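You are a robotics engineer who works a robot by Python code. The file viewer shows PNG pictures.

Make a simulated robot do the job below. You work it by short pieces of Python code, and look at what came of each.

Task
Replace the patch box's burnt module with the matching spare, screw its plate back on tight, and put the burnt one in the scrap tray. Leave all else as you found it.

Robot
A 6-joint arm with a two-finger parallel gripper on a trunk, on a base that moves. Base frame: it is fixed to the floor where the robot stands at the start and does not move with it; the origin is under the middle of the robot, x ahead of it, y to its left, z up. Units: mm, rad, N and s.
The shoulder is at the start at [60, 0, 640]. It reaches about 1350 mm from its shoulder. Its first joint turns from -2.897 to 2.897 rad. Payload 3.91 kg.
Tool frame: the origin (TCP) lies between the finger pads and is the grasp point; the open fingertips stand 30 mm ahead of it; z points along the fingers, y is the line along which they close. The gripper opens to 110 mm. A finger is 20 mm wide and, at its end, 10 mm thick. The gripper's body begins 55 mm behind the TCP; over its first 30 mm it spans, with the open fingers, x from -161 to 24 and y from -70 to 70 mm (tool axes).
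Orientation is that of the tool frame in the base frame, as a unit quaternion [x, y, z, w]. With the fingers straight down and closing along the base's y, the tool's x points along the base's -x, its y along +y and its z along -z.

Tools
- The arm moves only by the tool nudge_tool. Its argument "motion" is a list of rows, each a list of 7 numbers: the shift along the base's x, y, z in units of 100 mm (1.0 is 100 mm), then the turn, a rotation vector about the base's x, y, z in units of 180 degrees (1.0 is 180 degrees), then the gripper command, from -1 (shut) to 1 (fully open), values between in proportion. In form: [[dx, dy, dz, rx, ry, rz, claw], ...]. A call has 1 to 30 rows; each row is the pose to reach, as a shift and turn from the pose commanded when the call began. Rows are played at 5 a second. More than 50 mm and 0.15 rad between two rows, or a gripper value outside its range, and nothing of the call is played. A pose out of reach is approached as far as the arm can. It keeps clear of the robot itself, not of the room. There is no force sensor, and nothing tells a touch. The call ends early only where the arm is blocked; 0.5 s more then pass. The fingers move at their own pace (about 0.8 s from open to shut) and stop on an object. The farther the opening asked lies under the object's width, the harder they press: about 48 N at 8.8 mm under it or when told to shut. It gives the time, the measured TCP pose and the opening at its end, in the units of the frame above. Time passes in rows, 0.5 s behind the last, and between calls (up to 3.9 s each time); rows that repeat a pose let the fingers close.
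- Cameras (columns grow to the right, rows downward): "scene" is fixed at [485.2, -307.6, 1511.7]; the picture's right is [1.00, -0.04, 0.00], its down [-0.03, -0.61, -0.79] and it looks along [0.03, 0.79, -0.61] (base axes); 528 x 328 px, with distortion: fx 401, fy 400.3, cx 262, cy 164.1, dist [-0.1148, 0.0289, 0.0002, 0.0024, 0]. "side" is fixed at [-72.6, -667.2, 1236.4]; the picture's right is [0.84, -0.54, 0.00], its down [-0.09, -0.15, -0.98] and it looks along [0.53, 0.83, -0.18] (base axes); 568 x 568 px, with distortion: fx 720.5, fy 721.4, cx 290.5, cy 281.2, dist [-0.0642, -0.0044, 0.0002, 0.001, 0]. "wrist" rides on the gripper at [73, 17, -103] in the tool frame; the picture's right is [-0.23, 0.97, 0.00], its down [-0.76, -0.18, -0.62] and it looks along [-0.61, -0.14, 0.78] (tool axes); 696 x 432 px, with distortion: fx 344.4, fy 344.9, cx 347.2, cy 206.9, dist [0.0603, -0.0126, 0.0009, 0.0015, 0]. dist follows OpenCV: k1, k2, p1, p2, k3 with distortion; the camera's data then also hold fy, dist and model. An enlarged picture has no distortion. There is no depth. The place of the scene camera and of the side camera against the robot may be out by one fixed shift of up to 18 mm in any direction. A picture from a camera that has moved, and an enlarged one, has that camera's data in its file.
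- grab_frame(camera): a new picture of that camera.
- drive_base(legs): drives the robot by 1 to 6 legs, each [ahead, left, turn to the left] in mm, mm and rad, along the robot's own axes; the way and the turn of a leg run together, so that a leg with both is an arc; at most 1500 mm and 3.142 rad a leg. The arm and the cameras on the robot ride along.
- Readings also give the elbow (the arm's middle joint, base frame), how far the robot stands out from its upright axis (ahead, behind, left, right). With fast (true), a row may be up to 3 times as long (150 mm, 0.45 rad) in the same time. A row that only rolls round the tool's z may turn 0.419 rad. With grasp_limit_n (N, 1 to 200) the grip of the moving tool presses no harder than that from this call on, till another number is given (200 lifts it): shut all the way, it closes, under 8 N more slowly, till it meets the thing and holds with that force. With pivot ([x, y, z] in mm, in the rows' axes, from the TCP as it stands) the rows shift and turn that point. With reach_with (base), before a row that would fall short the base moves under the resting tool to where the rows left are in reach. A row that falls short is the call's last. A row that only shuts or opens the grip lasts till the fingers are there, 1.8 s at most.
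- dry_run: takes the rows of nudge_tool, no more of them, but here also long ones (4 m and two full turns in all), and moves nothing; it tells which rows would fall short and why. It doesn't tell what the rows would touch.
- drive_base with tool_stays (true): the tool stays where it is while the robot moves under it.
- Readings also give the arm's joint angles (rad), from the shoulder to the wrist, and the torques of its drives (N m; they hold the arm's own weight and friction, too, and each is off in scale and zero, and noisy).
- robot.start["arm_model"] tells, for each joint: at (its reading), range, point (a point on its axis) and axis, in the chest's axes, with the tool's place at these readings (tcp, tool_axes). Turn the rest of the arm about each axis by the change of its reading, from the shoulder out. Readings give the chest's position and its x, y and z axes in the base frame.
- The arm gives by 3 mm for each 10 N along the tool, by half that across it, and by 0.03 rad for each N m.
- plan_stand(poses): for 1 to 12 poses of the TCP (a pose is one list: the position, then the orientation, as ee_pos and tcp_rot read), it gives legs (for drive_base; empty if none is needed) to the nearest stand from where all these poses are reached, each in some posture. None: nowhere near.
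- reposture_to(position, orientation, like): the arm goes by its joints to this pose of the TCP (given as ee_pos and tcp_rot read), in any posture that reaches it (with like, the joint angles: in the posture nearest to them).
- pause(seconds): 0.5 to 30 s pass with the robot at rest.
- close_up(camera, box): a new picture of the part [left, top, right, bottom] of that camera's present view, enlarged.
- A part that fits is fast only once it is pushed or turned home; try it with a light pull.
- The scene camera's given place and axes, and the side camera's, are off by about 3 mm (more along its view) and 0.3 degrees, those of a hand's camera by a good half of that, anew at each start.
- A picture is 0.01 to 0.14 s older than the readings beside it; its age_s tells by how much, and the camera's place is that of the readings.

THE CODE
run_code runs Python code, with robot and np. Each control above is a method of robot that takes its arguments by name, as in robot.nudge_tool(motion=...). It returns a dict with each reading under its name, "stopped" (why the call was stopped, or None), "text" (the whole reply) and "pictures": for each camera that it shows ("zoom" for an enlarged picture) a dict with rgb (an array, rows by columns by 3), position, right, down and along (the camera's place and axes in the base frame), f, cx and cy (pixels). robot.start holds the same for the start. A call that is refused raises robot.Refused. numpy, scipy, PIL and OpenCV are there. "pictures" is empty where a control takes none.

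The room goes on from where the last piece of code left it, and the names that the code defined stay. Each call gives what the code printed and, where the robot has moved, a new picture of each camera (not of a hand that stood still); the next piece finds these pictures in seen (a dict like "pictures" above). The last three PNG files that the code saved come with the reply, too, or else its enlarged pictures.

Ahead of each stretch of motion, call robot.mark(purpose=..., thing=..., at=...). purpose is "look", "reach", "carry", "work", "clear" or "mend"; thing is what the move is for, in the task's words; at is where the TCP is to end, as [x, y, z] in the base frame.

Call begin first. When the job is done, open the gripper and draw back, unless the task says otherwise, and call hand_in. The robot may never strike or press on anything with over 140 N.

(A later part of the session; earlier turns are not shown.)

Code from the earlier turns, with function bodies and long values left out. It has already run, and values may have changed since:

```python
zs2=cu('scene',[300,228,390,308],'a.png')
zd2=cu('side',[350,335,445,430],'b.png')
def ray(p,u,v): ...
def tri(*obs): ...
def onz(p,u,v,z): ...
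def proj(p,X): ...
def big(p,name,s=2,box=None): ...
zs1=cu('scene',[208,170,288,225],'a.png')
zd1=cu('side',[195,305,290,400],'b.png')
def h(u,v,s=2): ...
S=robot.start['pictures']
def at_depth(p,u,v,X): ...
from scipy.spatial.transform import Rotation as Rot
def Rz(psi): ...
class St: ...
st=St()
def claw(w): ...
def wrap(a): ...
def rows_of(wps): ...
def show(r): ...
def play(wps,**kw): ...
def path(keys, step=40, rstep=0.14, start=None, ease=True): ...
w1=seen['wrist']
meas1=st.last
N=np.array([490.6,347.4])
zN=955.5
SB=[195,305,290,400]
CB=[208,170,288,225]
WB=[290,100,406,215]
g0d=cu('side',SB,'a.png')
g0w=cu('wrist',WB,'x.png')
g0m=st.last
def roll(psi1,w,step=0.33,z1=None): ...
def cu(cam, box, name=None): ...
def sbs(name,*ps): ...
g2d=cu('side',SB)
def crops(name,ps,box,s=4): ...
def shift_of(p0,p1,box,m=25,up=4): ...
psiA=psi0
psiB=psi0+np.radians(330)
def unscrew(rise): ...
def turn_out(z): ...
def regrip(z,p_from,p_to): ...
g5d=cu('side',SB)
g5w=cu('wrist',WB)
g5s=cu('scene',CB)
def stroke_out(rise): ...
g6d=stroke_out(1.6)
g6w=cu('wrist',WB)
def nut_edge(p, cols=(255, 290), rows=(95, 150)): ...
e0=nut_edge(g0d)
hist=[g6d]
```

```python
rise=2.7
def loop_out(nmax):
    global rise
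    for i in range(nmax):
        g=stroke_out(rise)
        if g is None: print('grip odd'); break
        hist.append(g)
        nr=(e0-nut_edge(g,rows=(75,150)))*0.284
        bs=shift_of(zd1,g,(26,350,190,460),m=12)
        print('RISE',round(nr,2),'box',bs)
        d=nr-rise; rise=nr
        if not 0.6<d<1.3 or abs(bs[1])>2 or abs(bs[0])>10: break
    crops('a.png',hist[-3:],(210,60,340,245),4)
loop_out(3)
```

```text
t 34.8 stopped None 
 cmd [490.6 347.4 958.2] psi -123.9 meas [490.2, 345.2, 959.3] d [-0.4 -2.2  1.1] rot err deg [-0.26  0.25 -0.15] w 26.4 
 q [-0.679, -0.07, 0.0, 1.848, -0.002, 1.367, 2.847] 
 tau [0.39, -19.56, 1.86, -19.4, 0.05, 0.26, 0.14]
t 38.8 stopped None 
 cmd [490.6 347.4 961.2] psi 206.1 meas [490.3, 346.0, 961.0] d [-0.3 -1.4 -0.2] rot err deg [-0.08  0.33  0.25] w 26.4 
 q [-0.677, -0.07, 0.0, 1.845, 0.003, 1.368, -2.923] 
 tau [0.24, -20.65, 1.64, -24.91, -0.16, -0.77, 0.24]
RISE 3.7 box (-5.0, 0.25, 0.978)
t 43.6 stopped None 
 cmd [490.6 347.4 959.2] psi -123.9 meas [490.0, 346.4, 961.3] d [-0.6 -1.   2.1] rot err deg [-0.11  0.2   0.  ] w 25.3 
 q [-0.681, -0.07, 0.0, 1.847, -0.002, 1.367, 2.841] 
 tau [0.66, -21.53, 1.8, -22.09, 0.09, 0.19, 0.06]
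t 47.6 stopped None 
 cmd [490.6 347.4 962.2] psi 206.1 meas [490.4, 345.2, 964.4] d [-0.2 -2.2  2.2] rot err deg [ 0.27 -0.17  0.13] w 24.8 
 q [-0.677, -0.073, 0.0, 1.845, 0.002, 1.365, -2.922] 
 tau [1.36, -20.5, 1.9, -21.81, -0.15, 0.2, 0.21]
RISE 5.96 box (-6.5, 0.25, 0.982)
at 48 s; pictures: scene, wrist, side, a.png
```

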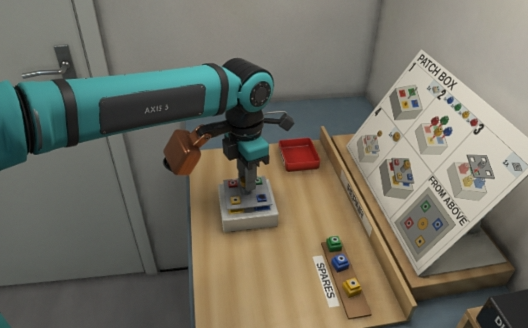

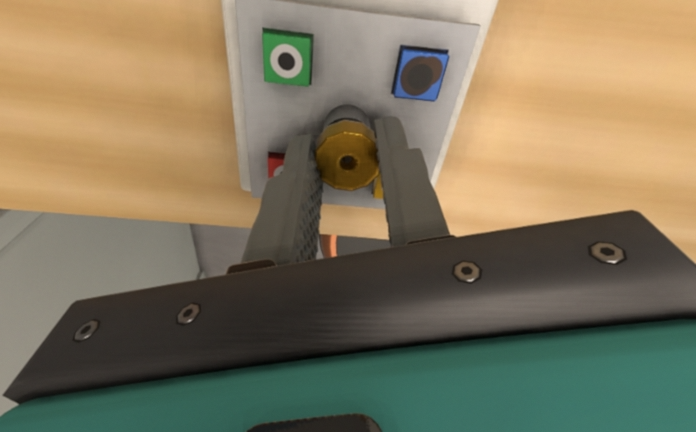

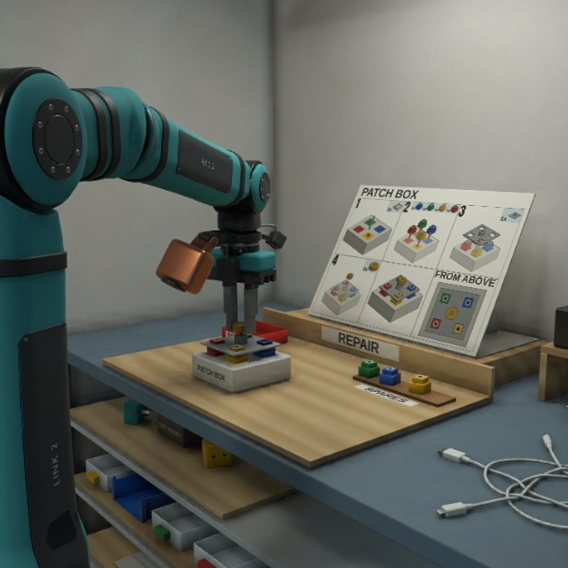

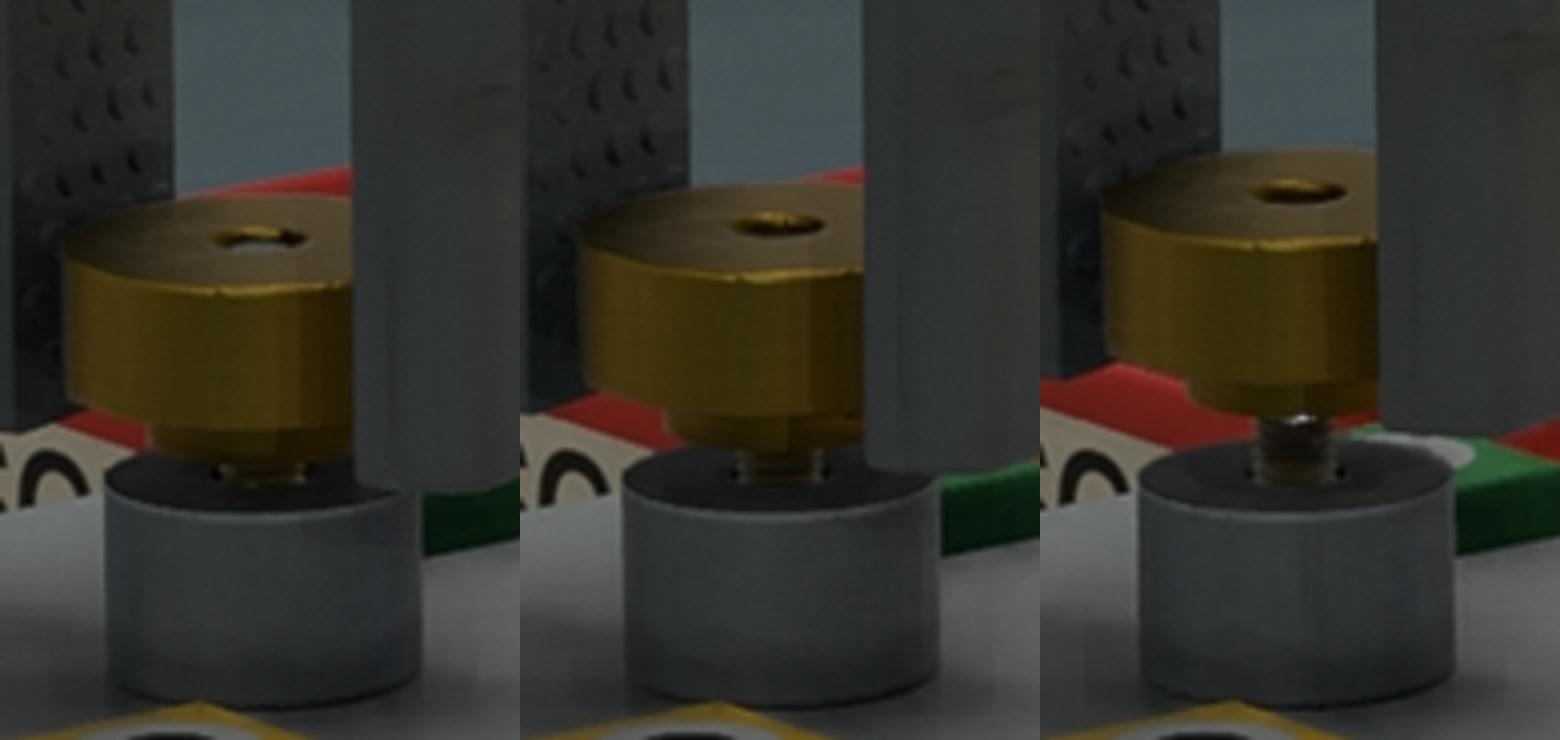

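```python
for a,b in zip([(132,113),(168,110),(241,316),(199,321)],[(24,308),(74,293),(413,407),(362,424)]):
    print(tri((zs2,*a),(zd2,*b)))
g7w=cu('wrist',WB); g7s=cu('scene',CB); g7d=hist[-1]
m1=cu('side',[270,420,350,480],'a.png')
sbs('b.png',g0w,g7w)
for X in [(470,170,868),(560,225,868),(400,120,868),(520,220,868)]:
    print(X,proj(S['scene'],X),proj(S['side'],X))
```

```text
(array([610.78, 210.79, 867.39]), [1.02, 1.02])
(array([629.25, 211.96, 867.82]), [0.65, 0.65])
(array([643.35,  93.02, 868.4 ]), [0.68, 0.68])
(array([624.01,  90.95, 868.49]), [1.03, 1.03])
(470, 170, 868) [243.79 275.46] [293.7  410.33]
(560, 225, 868) [287.46 251.98] [322.49 389.3 ]
(400, 120, 868) [206.22 298.61] [270.27 431.11]
(520, 220, 868) [268.11 254.55] [303.23 394.68]
at 48 s; pictures: a.png, b.png
```

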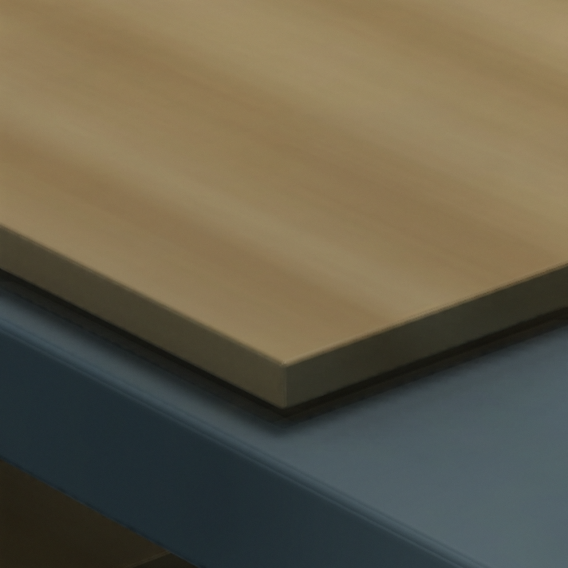

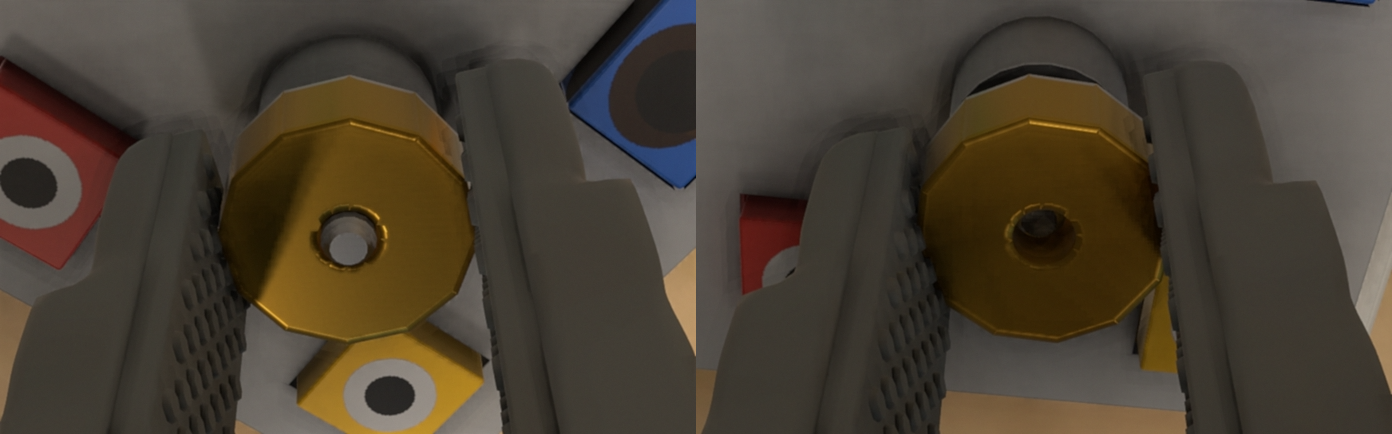

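```python
def seg(a,b,n,prof='lin'):
    t=np.arange(1,n+1)/n
    if prof=='out': t=1-(1-t)**1.7
    if prof=='in': t=t**1.6
    if prof=='io': t=t*t*(3-2*t)
    return [(np.asarray(a[0],float)+(np.asarray(b[0],float)-np.asarray(a[0],float))*x,a[1]+(b[1]-a[1])*x,a[2]+(b[2]-a[2])*x) for x in t]
def bez(a,b,up_a,up_b,step=38,rstep=0.135,nmin=3):
    # arch from a to b, leaving and arriving vertically; yaw and opening change along the way
    p0=np.asarray(a[0],float);p3=np.asarray(b[0],float);p1=p0+[0,0,up_a];p2=p3+[0,0,up_b]
    u=np.linspace(0,1,200)[:,None]
    C=(1-u)**3*p0+3*(1-u)**2*u*p1+3*(1-u)*u**2*p2+u**3*p3
    s=np.r_[0,np.cumsum(np.linalg.norm(np.diff(C,axis=0),axis=1))]
    n=max(nmin,int(np.ceil(max(s[-1]/step,abs(b[1]-a[1])/rstep)+0.8)))
    w=np.ones(n);w[0]=w[-1]=0.6;t=np.cumsum(w)/w.sum()
    return [(np.array([np.interp(x*s[-1],s,C[:,i]) for i in range(3)]),a[1]+(b[1]-a[1])*x,a[2]+(b[2]-a[2])*x) for x in t]
def cur(): return (st.p.copy(),st.psi,st.w)
NP=np.array([556.,216.]); psiP=np.radians(186.5); zNP=881.6
robot.mark(purpose='carry',thing="the plate's nut",at=[*NP,zNP])
a=cur(); b=([*N,980],a[1],0); c=([*NP,905],psiP,0); d=([*NP,zNP+1.5],psiP,0)
wp=seg(a,b,3,'in')+bez(b,c,25,95)+seg(c,d,3,'out')
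for x in wp: print(x[0],round(np.degrees(x[1]),1))
r=play(wp)
n1=cu('side',[280,340,375,435],'a.png')
```

```text
[490.6  347.4  965.27] 206.1
[490.6 347.4 971.5] 206.1
[490.6 347.4 980. ] 206.1
[497.01 334.52 990.71] 204.2
[511.19 306.04 992.32] 201.0
[525.16 277.96 986.3 ] 197.9
[538.17 251.82 973.44] 194.7
[548.88 230.3  952.59] 191.6
[555.04 217.92 924.03] 188.4
[556. 216. 905.] 186.5
[556.   216.   894.09] 186.5
[556.   216.   886.48] 186.5
[556.  216.  883.1] 186.5
t 50.7 stopped None 
 cmd [556.  216.  883.1] psi 186.5 meas [555.4, 214.5, 885.7] d [-0.6 -1.5  2.6] rot err deg [-0.12  0.11  0.15] w 24.8 
 q [-0.41, -0.066, 0.0, 1.983, -0.002, 1.227, -2.845] 
 tau [1.02, -20.22, 2.02, -20.61, 0.08, 0.07, 0.1]
at 51 s; pictures: scene, wrist, side, a.png
```

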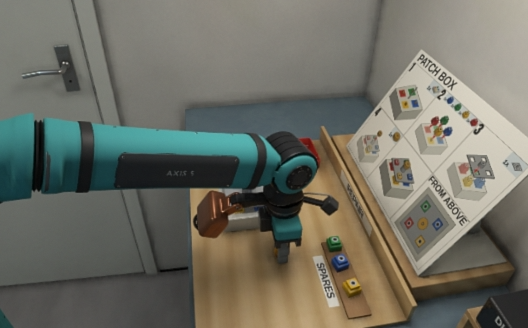

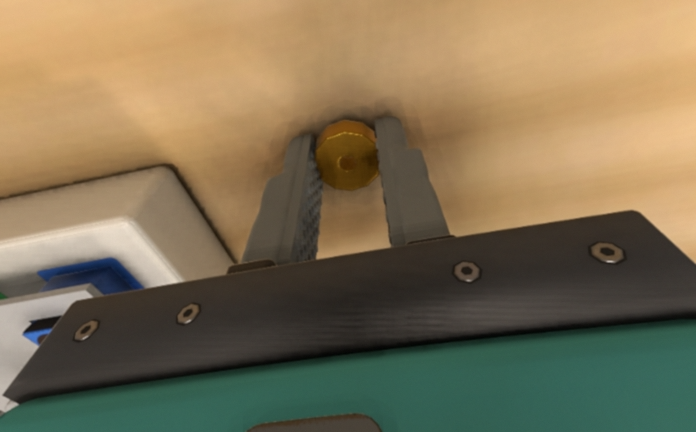

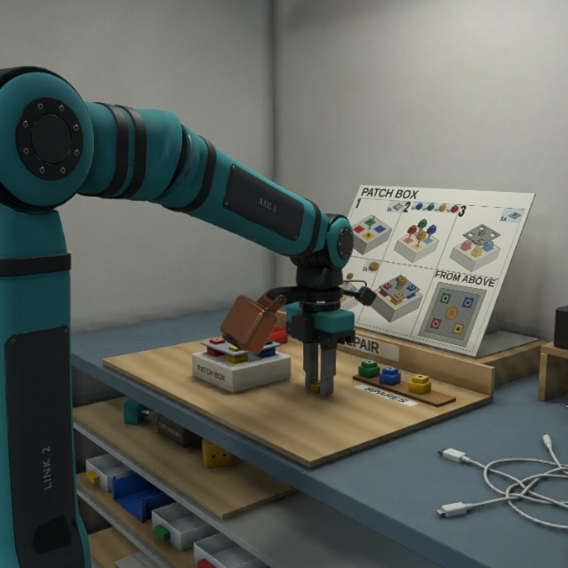

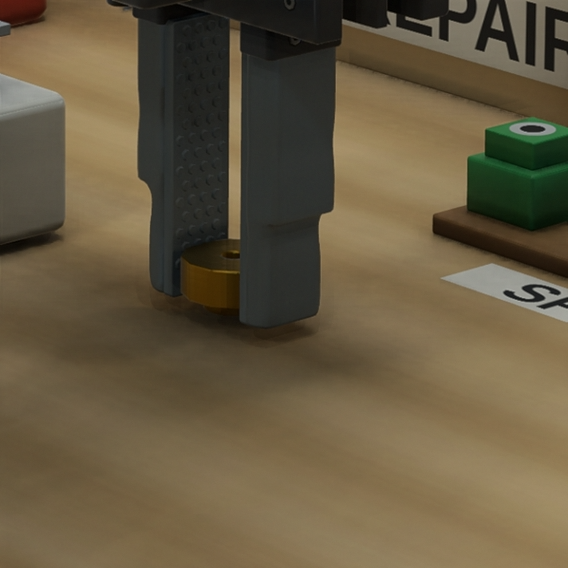

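```python
r=play([(np.array([*NP,zNP-0.3]),psiP,0),(np.array([*NP,zNP-0.3]),psiP,0)])
n2=cu('side',[280,340,375,435]); n2w=cu('wrist',WB)
robot.mark(purpose='clear',thing="the plate's nut",at=[*NP,905])
a=(np.array([*NP,zNP-0.3]),psiP,38)
r=play([a]+seg(a,([*NP,905],psiP,38),2,'in'))
n3=cu('side',[280,340,375,435]); n3w=cu('wrist',[250,20,450,200]); mN=st.last
zC=942.0
robot.mark(purpose='reach',thing="the patch box's plate",at=[*N,zC])
a=cur(); b=([*N,978],psiP,38); c=([*N,zC],psiP,36)
r=play(bez(a,b,95,30)+seg(b,c,4,'out'))
p0d=cu('side',SB); p0s=cu('scene',CB); p0w=cu('wrist',[230,20,490,220])
sbs('a.png',n2,n3); sbs('b.png',p0d); sbs('c.png',p0w)
```

```text
t 51.1 stopped None 
 cmd [556.  216.  881.3] psi 186.5 meas [554.9, 214.5, 883.7] d [-1.1 -1.5  2.4] rot err deg [-0.12  0.11  0.15] w 24.8 
 q [-0.408, -0.066, 0.0, 1.984, -0.002, 1.225, -2.845] 
 tau [0.74, -19.76, 1.73, -20.78, -0.02, 0.12, 0.17]
t 52.5 stopped None 
 cmd [556. 216. 905.] psi 186.5 meas [554.7, 214.7, 908.0] d [-1.3 -1.3  3. ] rot err deg [-0.24  0.22  0.15] w 37.8 
 q [-0.41, -0.073, 0.0, 1.951, -0.002, 1.267, -2.845] 
 tau [0.56, -19.73, 2.26, -20.59, -0.17, 0.23, 0.27]
t 55.0 stopped None 
 cmd [490.6 347.4 942. ] psi 186.5 meas [489.6, 347.8, 944.7] d [-1.   0.4  2.7] rot err deg [-0.24  0.1  -0.19] w 35.8 
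 q [-0.681, -0.065, 0.0, 1.873, -0.003, 1.337, -2.571] 
 tau [1.4, -20.89, 2.47, -20.32, 0.05, 0.08, 0.06]
at 55 s; pictures: scene, wrist, side, a.png, b.png, c.png
```

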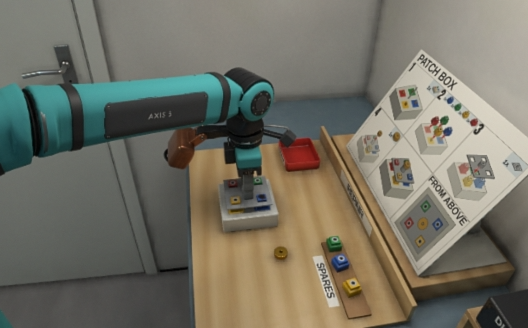

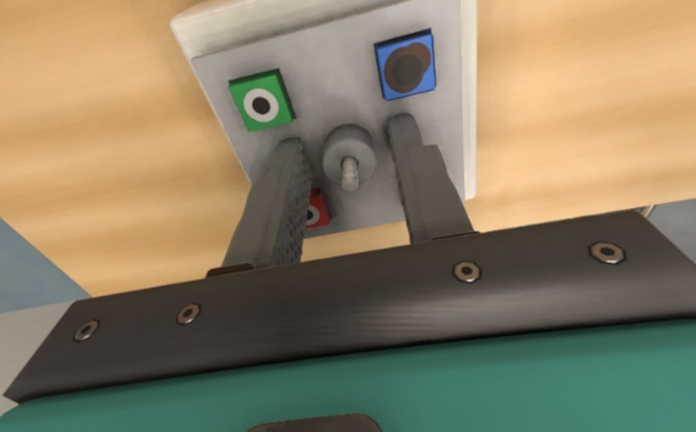

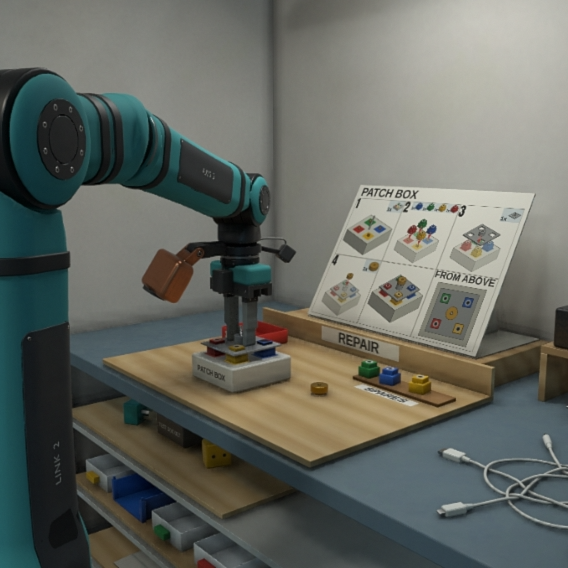

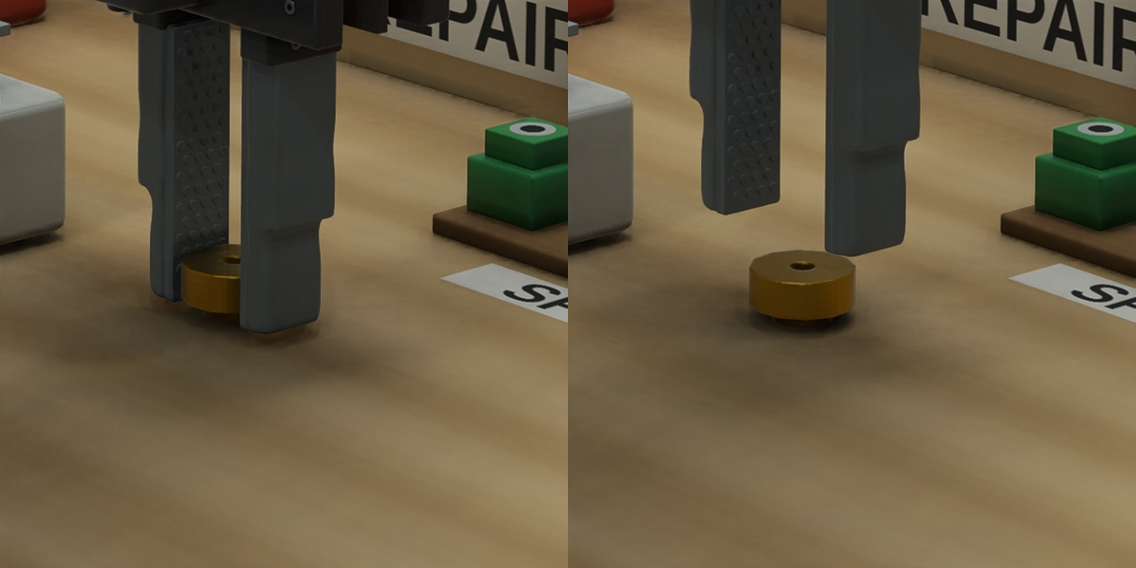

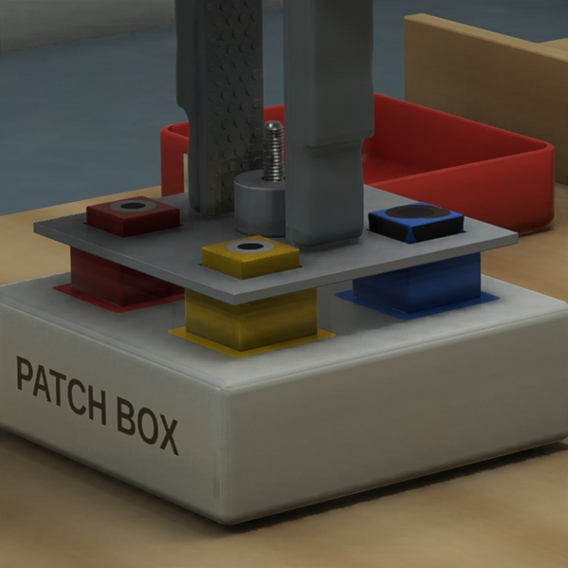

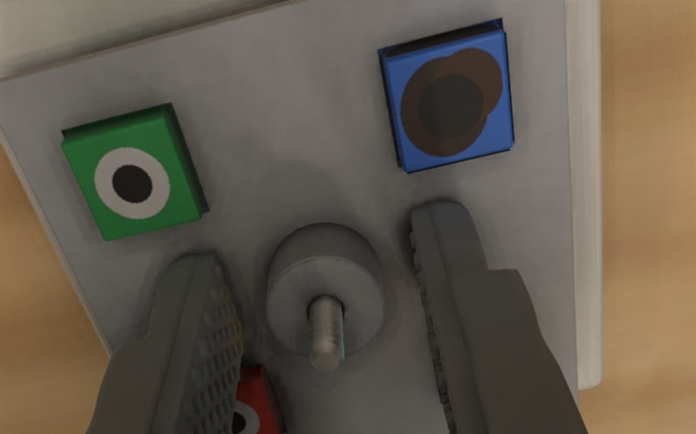

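```python
pairs=[(S['wrist'],robot.start),(w1,meas1),(g0w,g0m),(n3w,mN),(p0w,st.last)]
cp=[];cr=[]
for p,m in pairs:
    R=Rot.from_quat(m['tcp_rot']).as_matrix()
    cp.append(R.T@(p['position']-np.array(m['ee_pos']))); cr.append(R.T@np.c_[p['right'],p['down'],p['along']])
    print(cp[-1],np.round(cr[-1][:,2],4).tolist())
CP=np.mean(cp,0); CR=Rot.from_matrix(cr).mean().as_matrix(); print(CP)
def tl(p):
    q=dict(p); q['position']=CP; q['right'],q['down'],q['along']=CR.T; return q
# tool-frame measurements
print('nut in hand',onz(tl(g0w),348,238,30-12.2), 'stud',onz(tl(g0w),348,249,30-14.3))
print('collar hole',onz(tl(p0w),326,311,30-11.3),'stud tip',onz(tl(p0w),325,358,30-27.8))
G=onz(tl(p0w),132,183,30-3.5);B=onz(tl(p0w),451,105,30-3.5);print(G,B,(G+B)/2,np.linalg.norm(G-B),np.degrees(np.arctan2((G-B)[0],-(G-B)[1])))
```

```text
[  72.5    16.09 -104.53] [-0.6049, -0.1414, 0.7836]
[  71.98   16.19 -104.54] [-0.6079, -0.141, 0.7814]
[  71.09   17.4  -104.4 ] [-0.6072, -0.1429, 0.7816]
[  73.17   17.62 -101.54] [-0.6075, -0.1434, 0.7812]
[  73.1    17.86 -102.19] [-0.6075, -0.1399, 0.7819]
[  72.37   17.03 -103.44]
nut in hand [ 0.37  0.57 17.8 ] stud [ 0.29  0.54 15.7 ]
collar hole [-0.67  1.   18.7 ] stud tip [0.2  0.93 2.2 ]
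[ 28.29 -27.6   26.5 ] [28.78 29.18 26.5 ] [28.53  0.79 26.5 ] 56.77641885939801 -0.4882505155864752
at 55 s; pictures: none, as the robot has not moved
```

```python
r=play([(np.array([*N,zC]),psiP,0)])
p1d=cu('side',SB); p1w=cu('wrist',[230,20,490,220]); p1s=cu('scene',CB); p1W=robot.grab_frame(camera='wrist')['pictures']['wrist']
robot.mark(purpose='carry',thing="the patch box's plate",at=[*N,zC+44])
r=play([(np.array([*N,zC+z]),psiP,0) for z in (2,5,9,14,21,29,37,44)])
p2d=cu('side',[195,290,290,385]); p2w=cu('wrist',[230,20,490,220])
sbs('a.png',p1d,p2d); sbs('b.png',p1w,p2w)
print(shift_of(zd1,p1d,(26,350,190,460),m=12))
```

```text
t 55.6 stopped None 
 cmd [490.6 347.4 942. ] psi 186.5 meas [489.5, 347.4, 944.4] d [-1.1  0.   2.4] rot err deg [ 0.1   0.24 -0.08] w 20.6 
 q [-0.677, -0.066, 0.0, 1.874, 0.003, 1.332, -2.576] 
 tau [0.59, -20.48, 1.66, -20.57, 0.13, 0.04, 0.18]
t 57.7 stopped None 
 cmd [490.6 347.4 986. ] psi 186.5 meas [489.5, 347.0, 986.8] d [-1.1 -0.4  0.8] rot err deg [ 0.1   0.24 -0.08] w 20.6 
 q [-0.677, -0.075, 0.0, 1.801, 0.003, 1.414, -2.576] 
 tau [0.56, -20.1, 2.23, -21.54, -0.07, 0.36, 0.25]
(-6.5, 0.25, 0.978)
at 58 s; pictures: scene, wrist, side, a.png, b.png
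```

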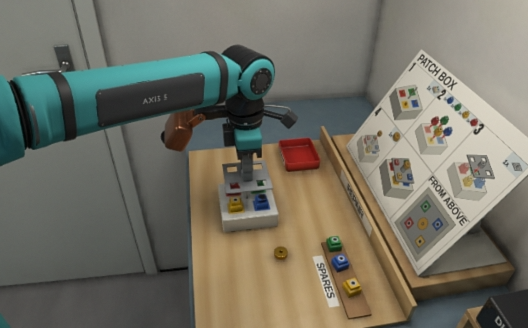

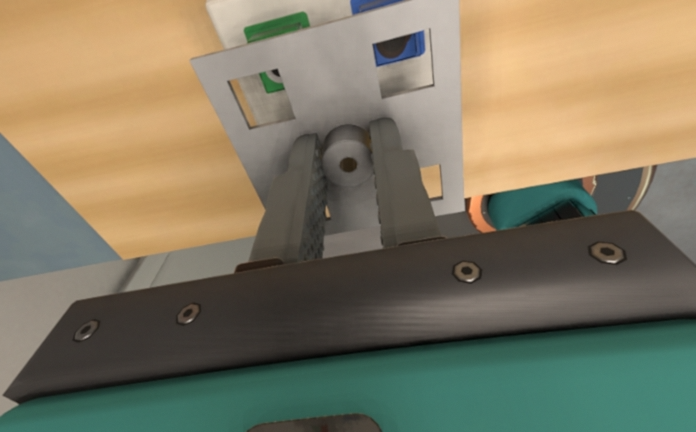

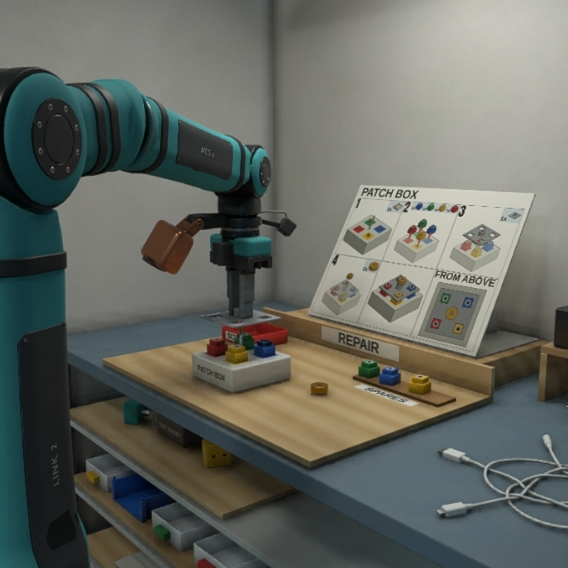

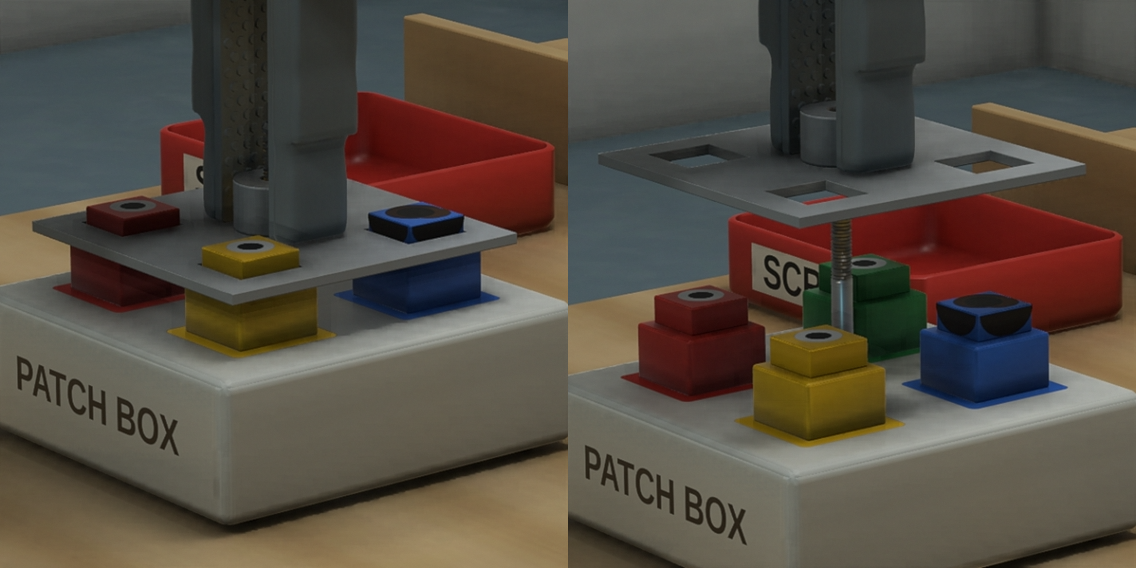

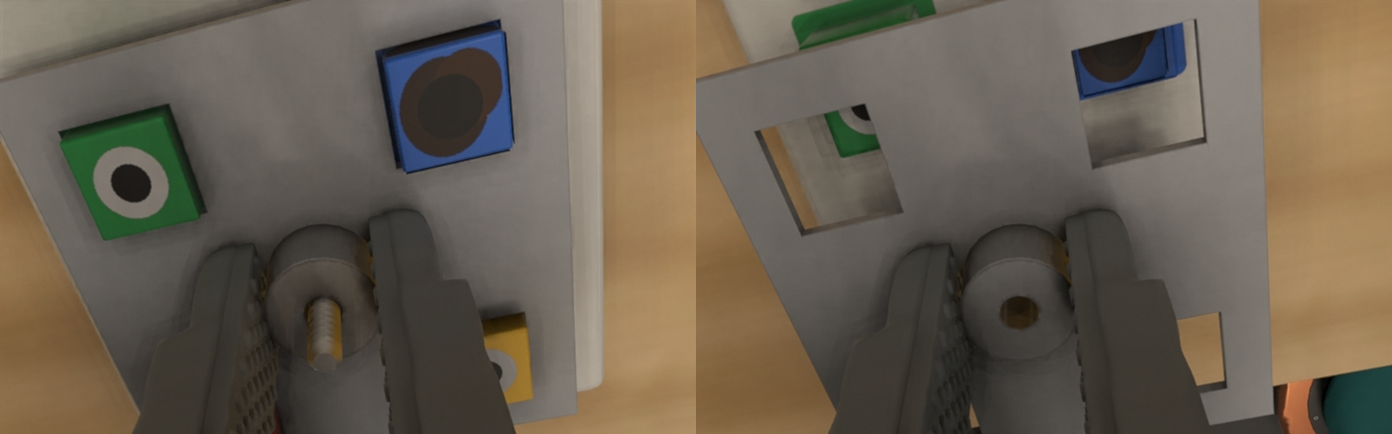

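```python
PP=np.array([464.,178.]); zPP=881.8
robot.mark(purpose='carry',thing="the patch box's plate",at=[*PP,zPP])
keys=[(488,332,989),(484,302,989),(479,268,982),(473,234,967),(468,204,946),(465,185,922),(464,178,902),(464,178,890),(464,178,884),(464,178,zPP),(464,178,zPP)]
r=play([(np.array(k,float),psiP,0) for k in keys])
q0d=cu('side',[240,360,335,455]); q0w=cu('wrist',[230,20,490,220]); mP=st.last
robot.mark(purpose='clear',thing="the patch box's plate",at=[*PP,906])
a=(np.array([*PP,zPP]),psiP,36)
r=play([a]+seg(a,([*PP,906],psiP,36),2,'in'))
q1d=cu('side',[240,360,335,455])
psiM=np.radians(96.5); M=np.array([521.6,322.7]); zM=925.5
robot.mark(purpose='reach',thing="the burnt module",at=[*M,zM])
a=cur(); b=([*M,962],psiM,40)
wp=bez(a,b,130,70)
for x in wp: print(x[0],round(np.degrees(x[1]),1))
sbs('a.png',q0d,q1d)
```

```text
t 60.0 stopped None 
 cmd [464.  178.  881.8] psi 186.5 meas [462.7, 175.8, 885.0] d [-1.3 -2.2  3.2] rot err deg [ 0.1   0.24 -0.08] w 20.6 
 q [-0.41, -0.236, 0.0, 2.14, 0.003, 1.239, -2.843] 
 tau [0.91, -8.95, 1.26, -19.62, 0.06, -0.03, 0.14]
t 61.4 stopped None 
 cmd [464. 178. 906.] psi 186.5 meas [462.3, 176.0, 908.5] d [-1.7 -2.   2.5] rot err deg [ 0.09  0.35 -0.08] w 35.8 
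 q [-0.412, -0.244, 0.0, 2.105, 0.002, 1.283, -2.841] 
 tau [0.73, -9.41, 1.77, -20.15, 0.0, 0.29, 0.21]
[464.17 178.44 918.04] 182.1
[465.31 181.3  937.86] 174.7
[467.69 187.27 956.85] 167.3
[471.43 196.67 974.15] 159.9
[476.5  209.39 988.78] 152.6
[482.66 224.87 999.92] 145.2
[ 489.57  242.25 1007.12] 137.8
[ 496.9   260.65 1010.18] 130.4
[ 504.3   279.23 1008.91] 123.1
[ 511.35  296.95 1002.82] 115.7
[517.34 312.   991.16] 108.3
[521.   321.19 973.9 ] 100.9
[521.6 322.7 962. ] 96.5
at 61 s; pictures: scene, wrist, side, a.png
```

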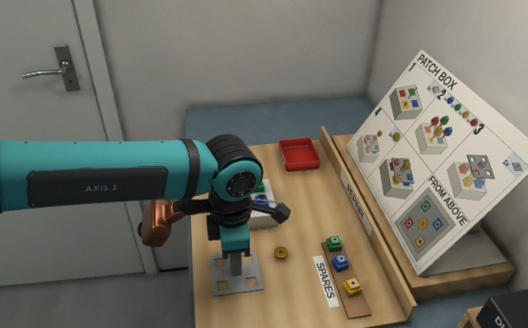

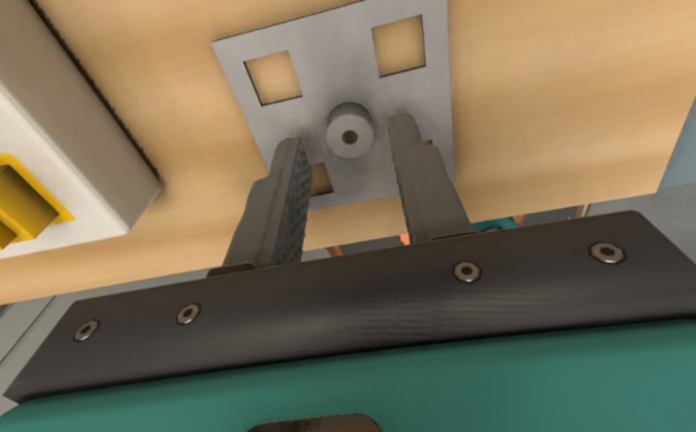

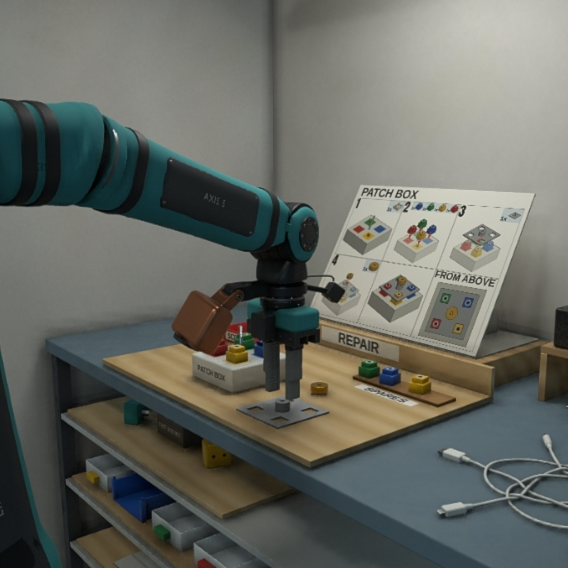

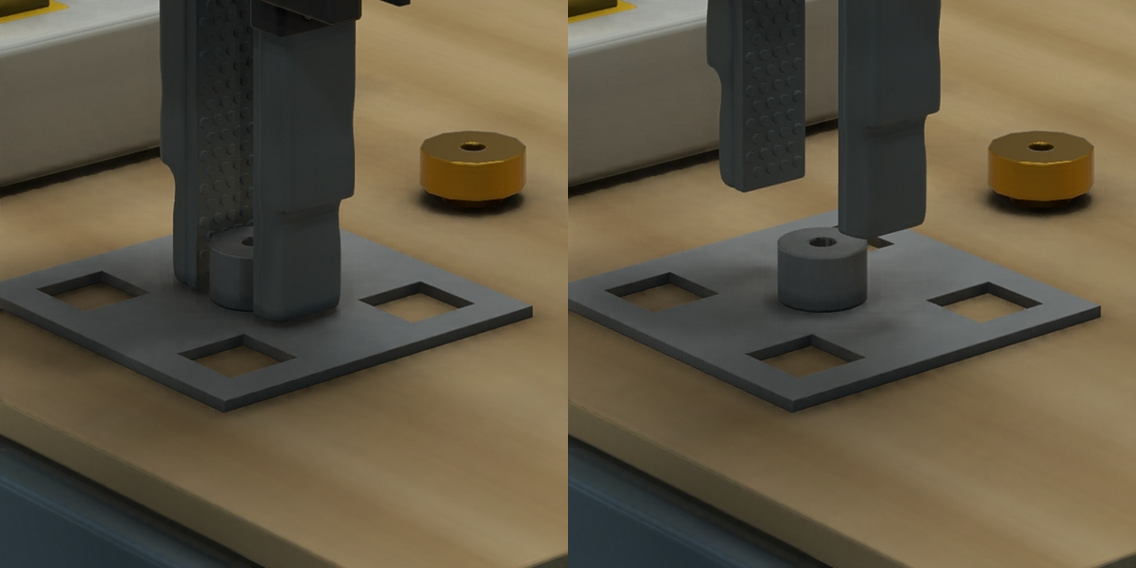

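```python
wp+=seg(b,([*M,zM+16],psiM,40),2,'out')
r=play(wp)
b0d=cu('side',SB); b0s=cu('scene',CB); b0w=cu('wrist',[200,0,490,215])
sbs('a.png',b0d); sbs('b.png',b0s); big(b0w,'c.png')
```

```text
t 64.8 stopped None 
 cmd [521.6 322.7 941.5] psi 96.5 meas [520.8, 320.5, 943.1] d [-0.8 -2.2  1.6] rot err deg [-0.09  0.08 -0.18] w 40.0 
 q [-0.609, -0.049, 0.0, 1.857, -0.002, 1.333, -1.073] 
 tau [0.9, -21.68, 1.95, -20.89, 0.2, -0.08, 0.09]
at 65 s; pictures: scene, wrist, side, a.png, b.png, c.png
```

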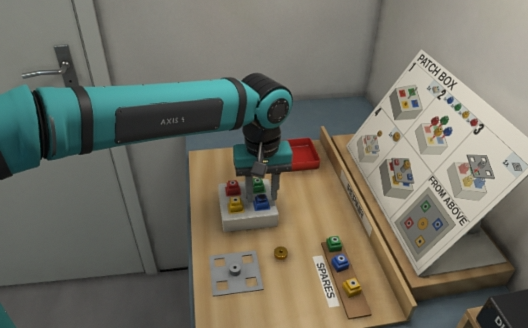

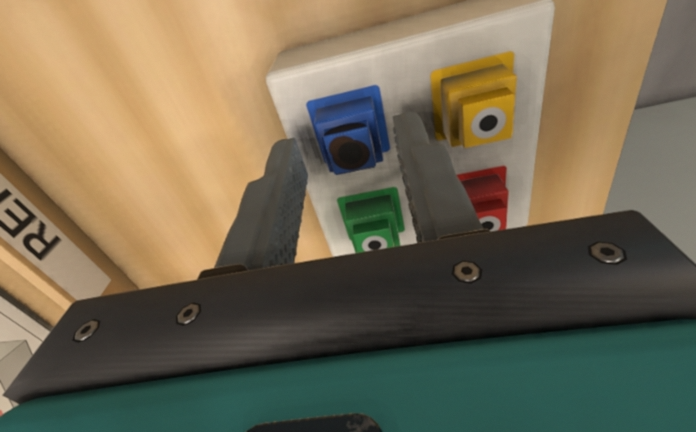

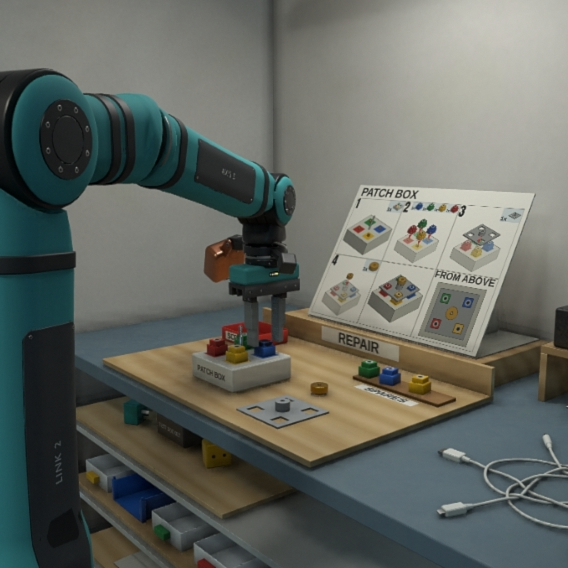

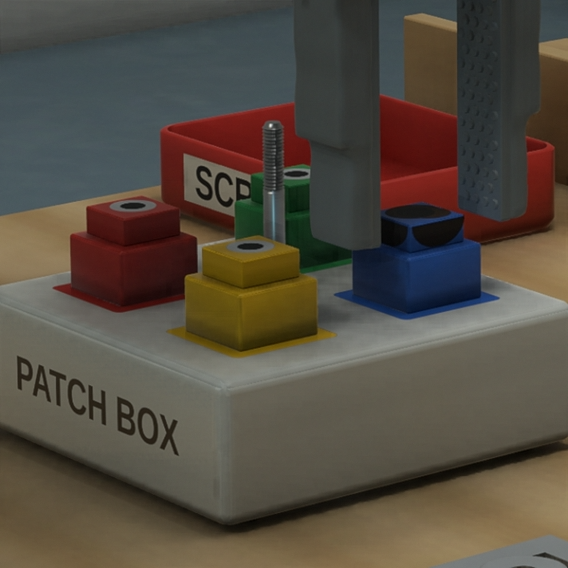

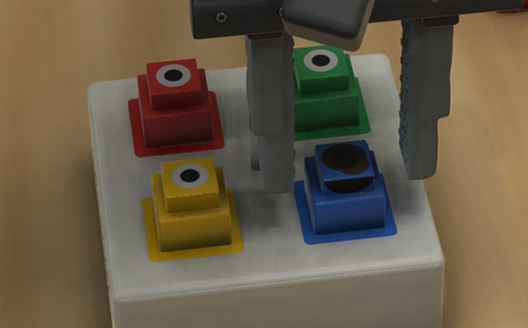

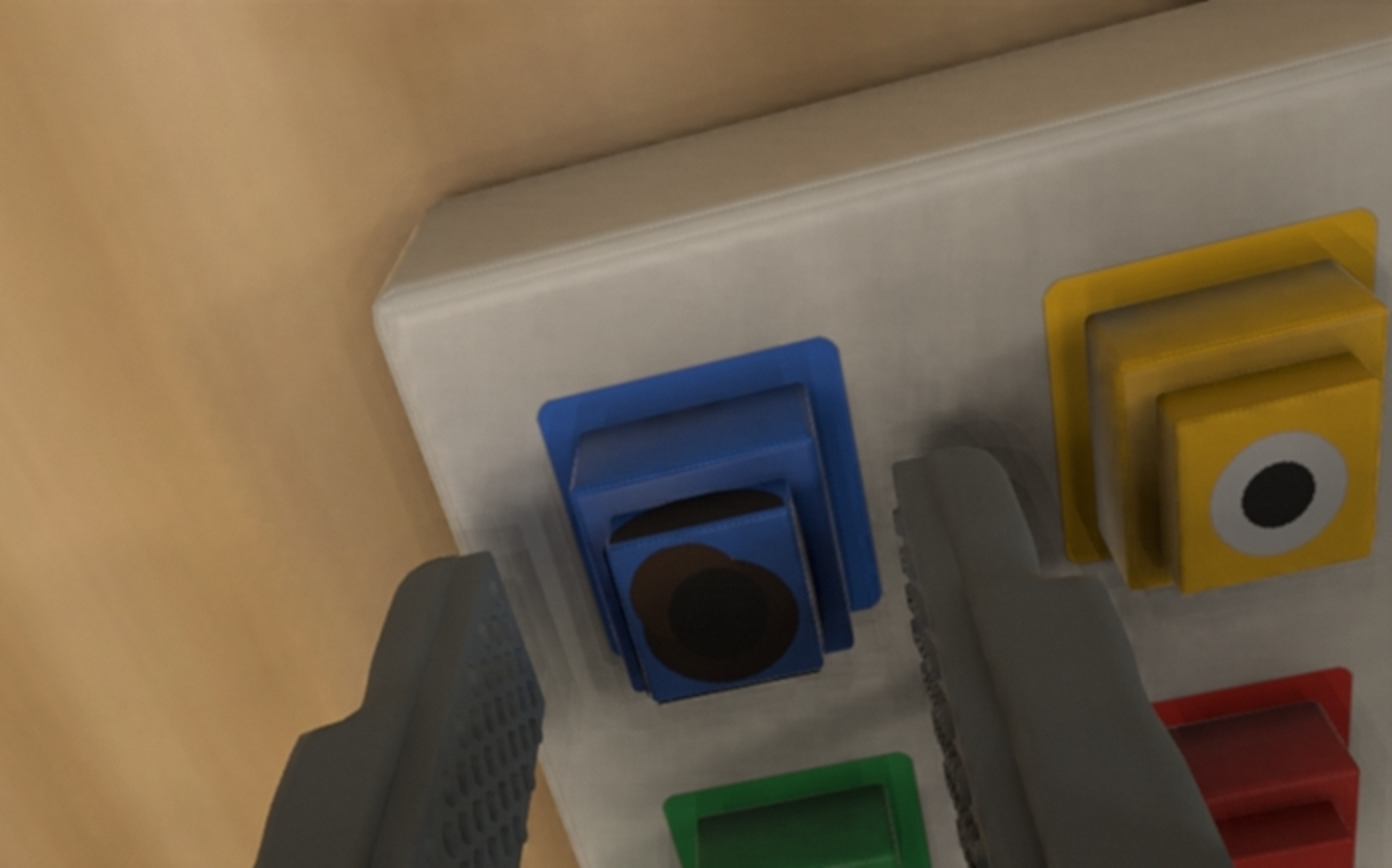

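```python
q=tl(b0w)
for zt in (26.0,27.0):
    c4=np.array([onz(q,*h(*uv),zt) for uv in [(607,545),(787,507),(822,669),(659,701)]])
    Y=onz(q,*h(1278,494),zt); Bc=onz(q,*h(717,611),zt)
    print(zt,c4.mean(0),np.linalg.norm(c4-np.roll(c4,1,0),axis=1),Bc,Y,np.linalg.norm(Y-Bc),np.degrees(np.arctan2((Y-Bc)[0],(Y-Bc)[1])))
    print('base corners',onz(q,*h(579,433),zt+24),onz(q,*h(804,382),zt+24))
```

```text
26.0 [ 0.83  1.72 26.  ] [19.24 18.39 19.19 17.96] [ 0.62  1.47 26.  ] [ 0.72 57.92 26.  ] 56.45075869410807 0.10727176925473576
base corners [ 13.12 -11.47  50.  ] [13.08 14.35 50.  ]
27.0 [ 0.27  1.6  27.  ] [19.39 18.53 19.34 18.1 ] [ 0.06  1.35 27.  ] [ 0.17 58.24 27.  ] 56.886864148896265 0.10727176925471958
base corners [ 12.74 -11.66  51.  ] [12.69 14.34 51.  ]
at 65 s; pictures: none, as the robot has not moved
```

```python
def txy(psi): return np.array([-np.cos(psi),-np.sin(psi)]),np.array([-np.sin(psi),np.cos(psi)])
M=np.array([520.7,322.0])
r=play(seg(cur(),([*M,zM],psiM,36),3,'out')+[(np.array([*M,zM]),psiM,0)])
b1d=cu('side',SB); b1s=cu('scene',CB); b1w=cu('wrist',WB); mM=st.last
robot.mark(purpose='work',thing="the burnt module (pull out)",at=[*M,zM+8])
r=play([(np.array([*M,zM+z]),psiM,0) for z in (1.5,3.5,5.5,8)])
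b2d=cu('side',SB); b2s=cu('scene',CB)
sbs('a.png',b1d,b2d); sbs('b.png',b1s,b2s); sbs('c.png',b1w)
print(shift_of(b0d,b1d,(26,350,190,460),m=12),shift_of(b0d,b2d,(26,350,190,460),m=25))
```

```text
t 66.3 stopped None 
 cmd [520.7 322.  925.5] psi 96.5 meas [520.3, 321.1, 928.9] d [-0.4 -0.9  3.4] rot err deg [-0.17  0.15 -0.18] w 25.2 
 q [-0.611, -0.045, 0.0, 1.881, -0.002, 1.307, -1.072] 
 tau [0.53, -21.53, 2.18, -20.23, 0.14, 0.07, 0.26]
t 67.6 stopped None 
 cmd [520.7 322.  933.5] psi 96.5 meas [519.8, 321.8, 936.2] d [-0.9 -0.2  2.7] rot err deg [-0.17  0.15 -0.18] w 25.2 
 q [-0.611, -0.049, 0.0, 1.869, -0.002, 1.321, -1.072] 
 tau [1.14, -21.24, 1.44, -21.58, 0.12, -0.04, 0.19]
(-0.25, 0.0, 0.997) (-0.25, 0.0, 0.997)
at 68 s; pictures: scene, wrist, side, a.png, b.png, c.png
```

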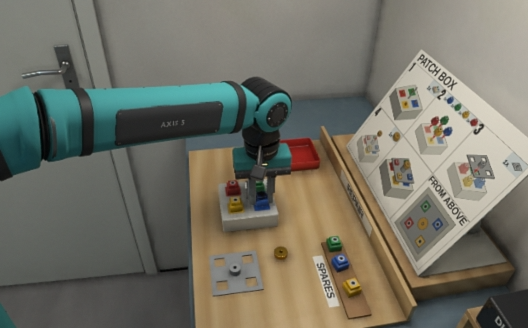

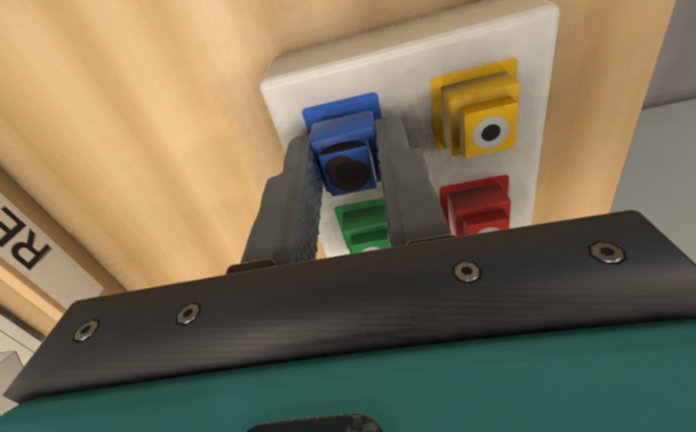

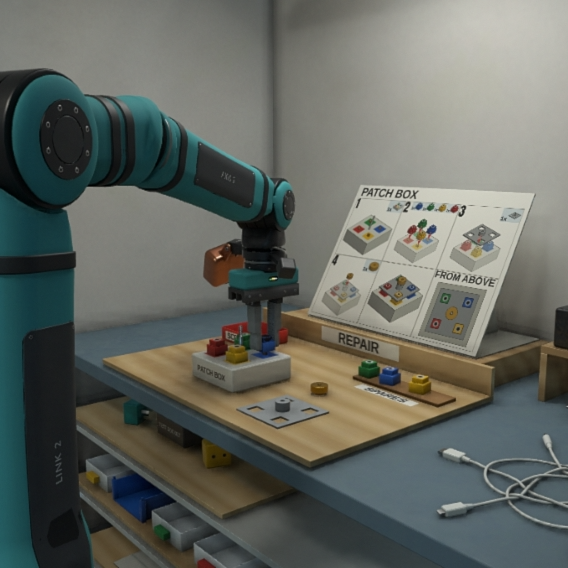

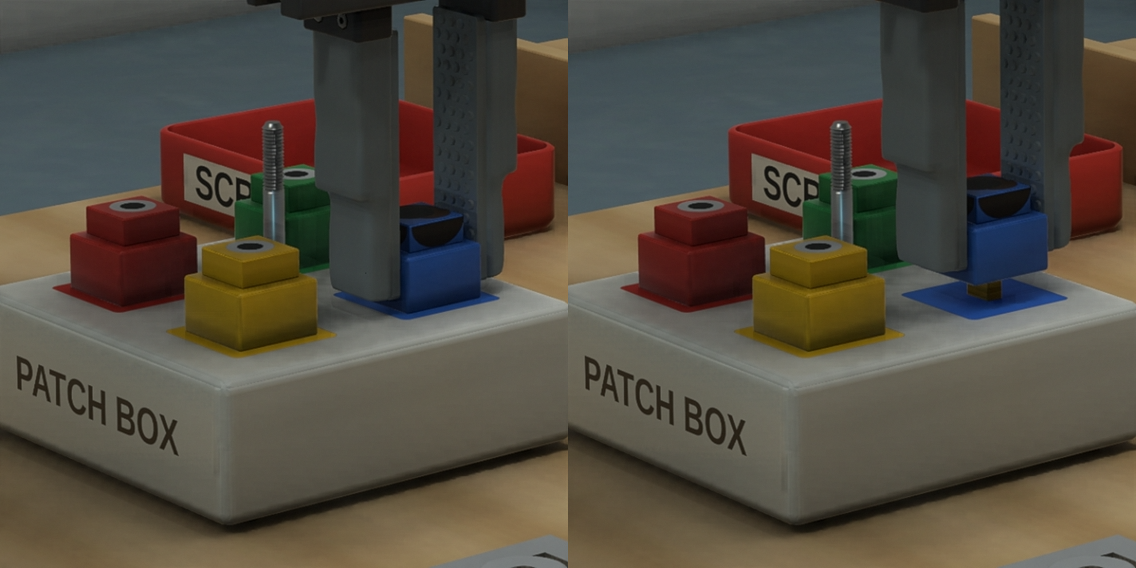

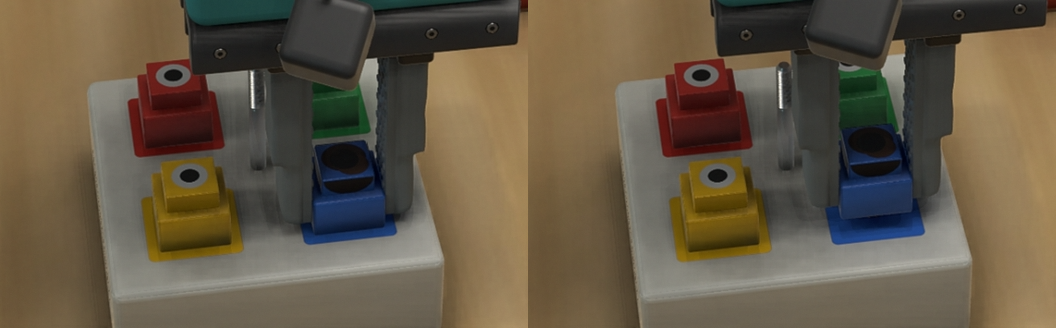

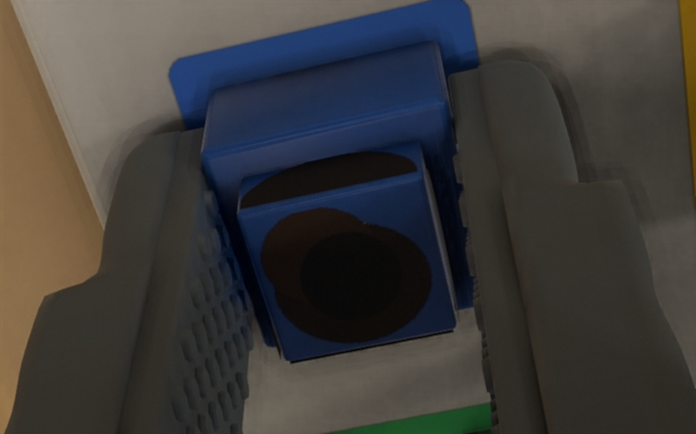

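```python
TR=np.array([626.,543.]); zT=885.5
robot.mark(purpose='carry',thing="the burnt module to the scrap tray",at=[*TR,zT])
a=cur(); b=([*M,958],psiM,0); c=([*TR,915],psiM,0)
wp=seg(a,b,2,'in')+bez(b,c,75,90)+seg(c,([*TR,zT],psiM,0),3,'out')
for x in wp: print(x[0])
r=play(wp)
t0s=cu('scene',[255,125,345,185],'a.png'); t0w=cu('wrist',[200,0,490,215],'b.png'); t0d=cu('side',SB,'c.png')
```

```text
[520.7  322.   941.58]
[520.7 322.  958. ]
[523.94 328.81 978.28]
[537.62 357.5  995.88]
[ 553.28  390.38 1001.02]
[569.11 423.6  999.63]
[584.71 456.34 993.24]
[599.76 487.93 981.79]
[613.58 516.93 963.89]
[623.89 538.57 936.37]
[626. 543. 915.]
[626.   543.   900.31]
[626.   543.   890.06]
[626.  543.  885.5]
t 70.8 stopped None 
 cmd [626.  543.  885.5] psi 96.5 meas [626.3, 541.9, 890.4] d [ 0.3 -1.1  4.9] rot err deg [-0.17  0.15 -0.18] w 25.2 
 q [-0.763, 0.333, 0.0, 1.48, 0.0, 1.33, -0.92] 
 tau [1.08, -40.14, 1.76, -18.22, -0.03, 0.03, 0.27]
at 71 s; pictures: scene, wrist, side, a.png, b.png, c.png
```

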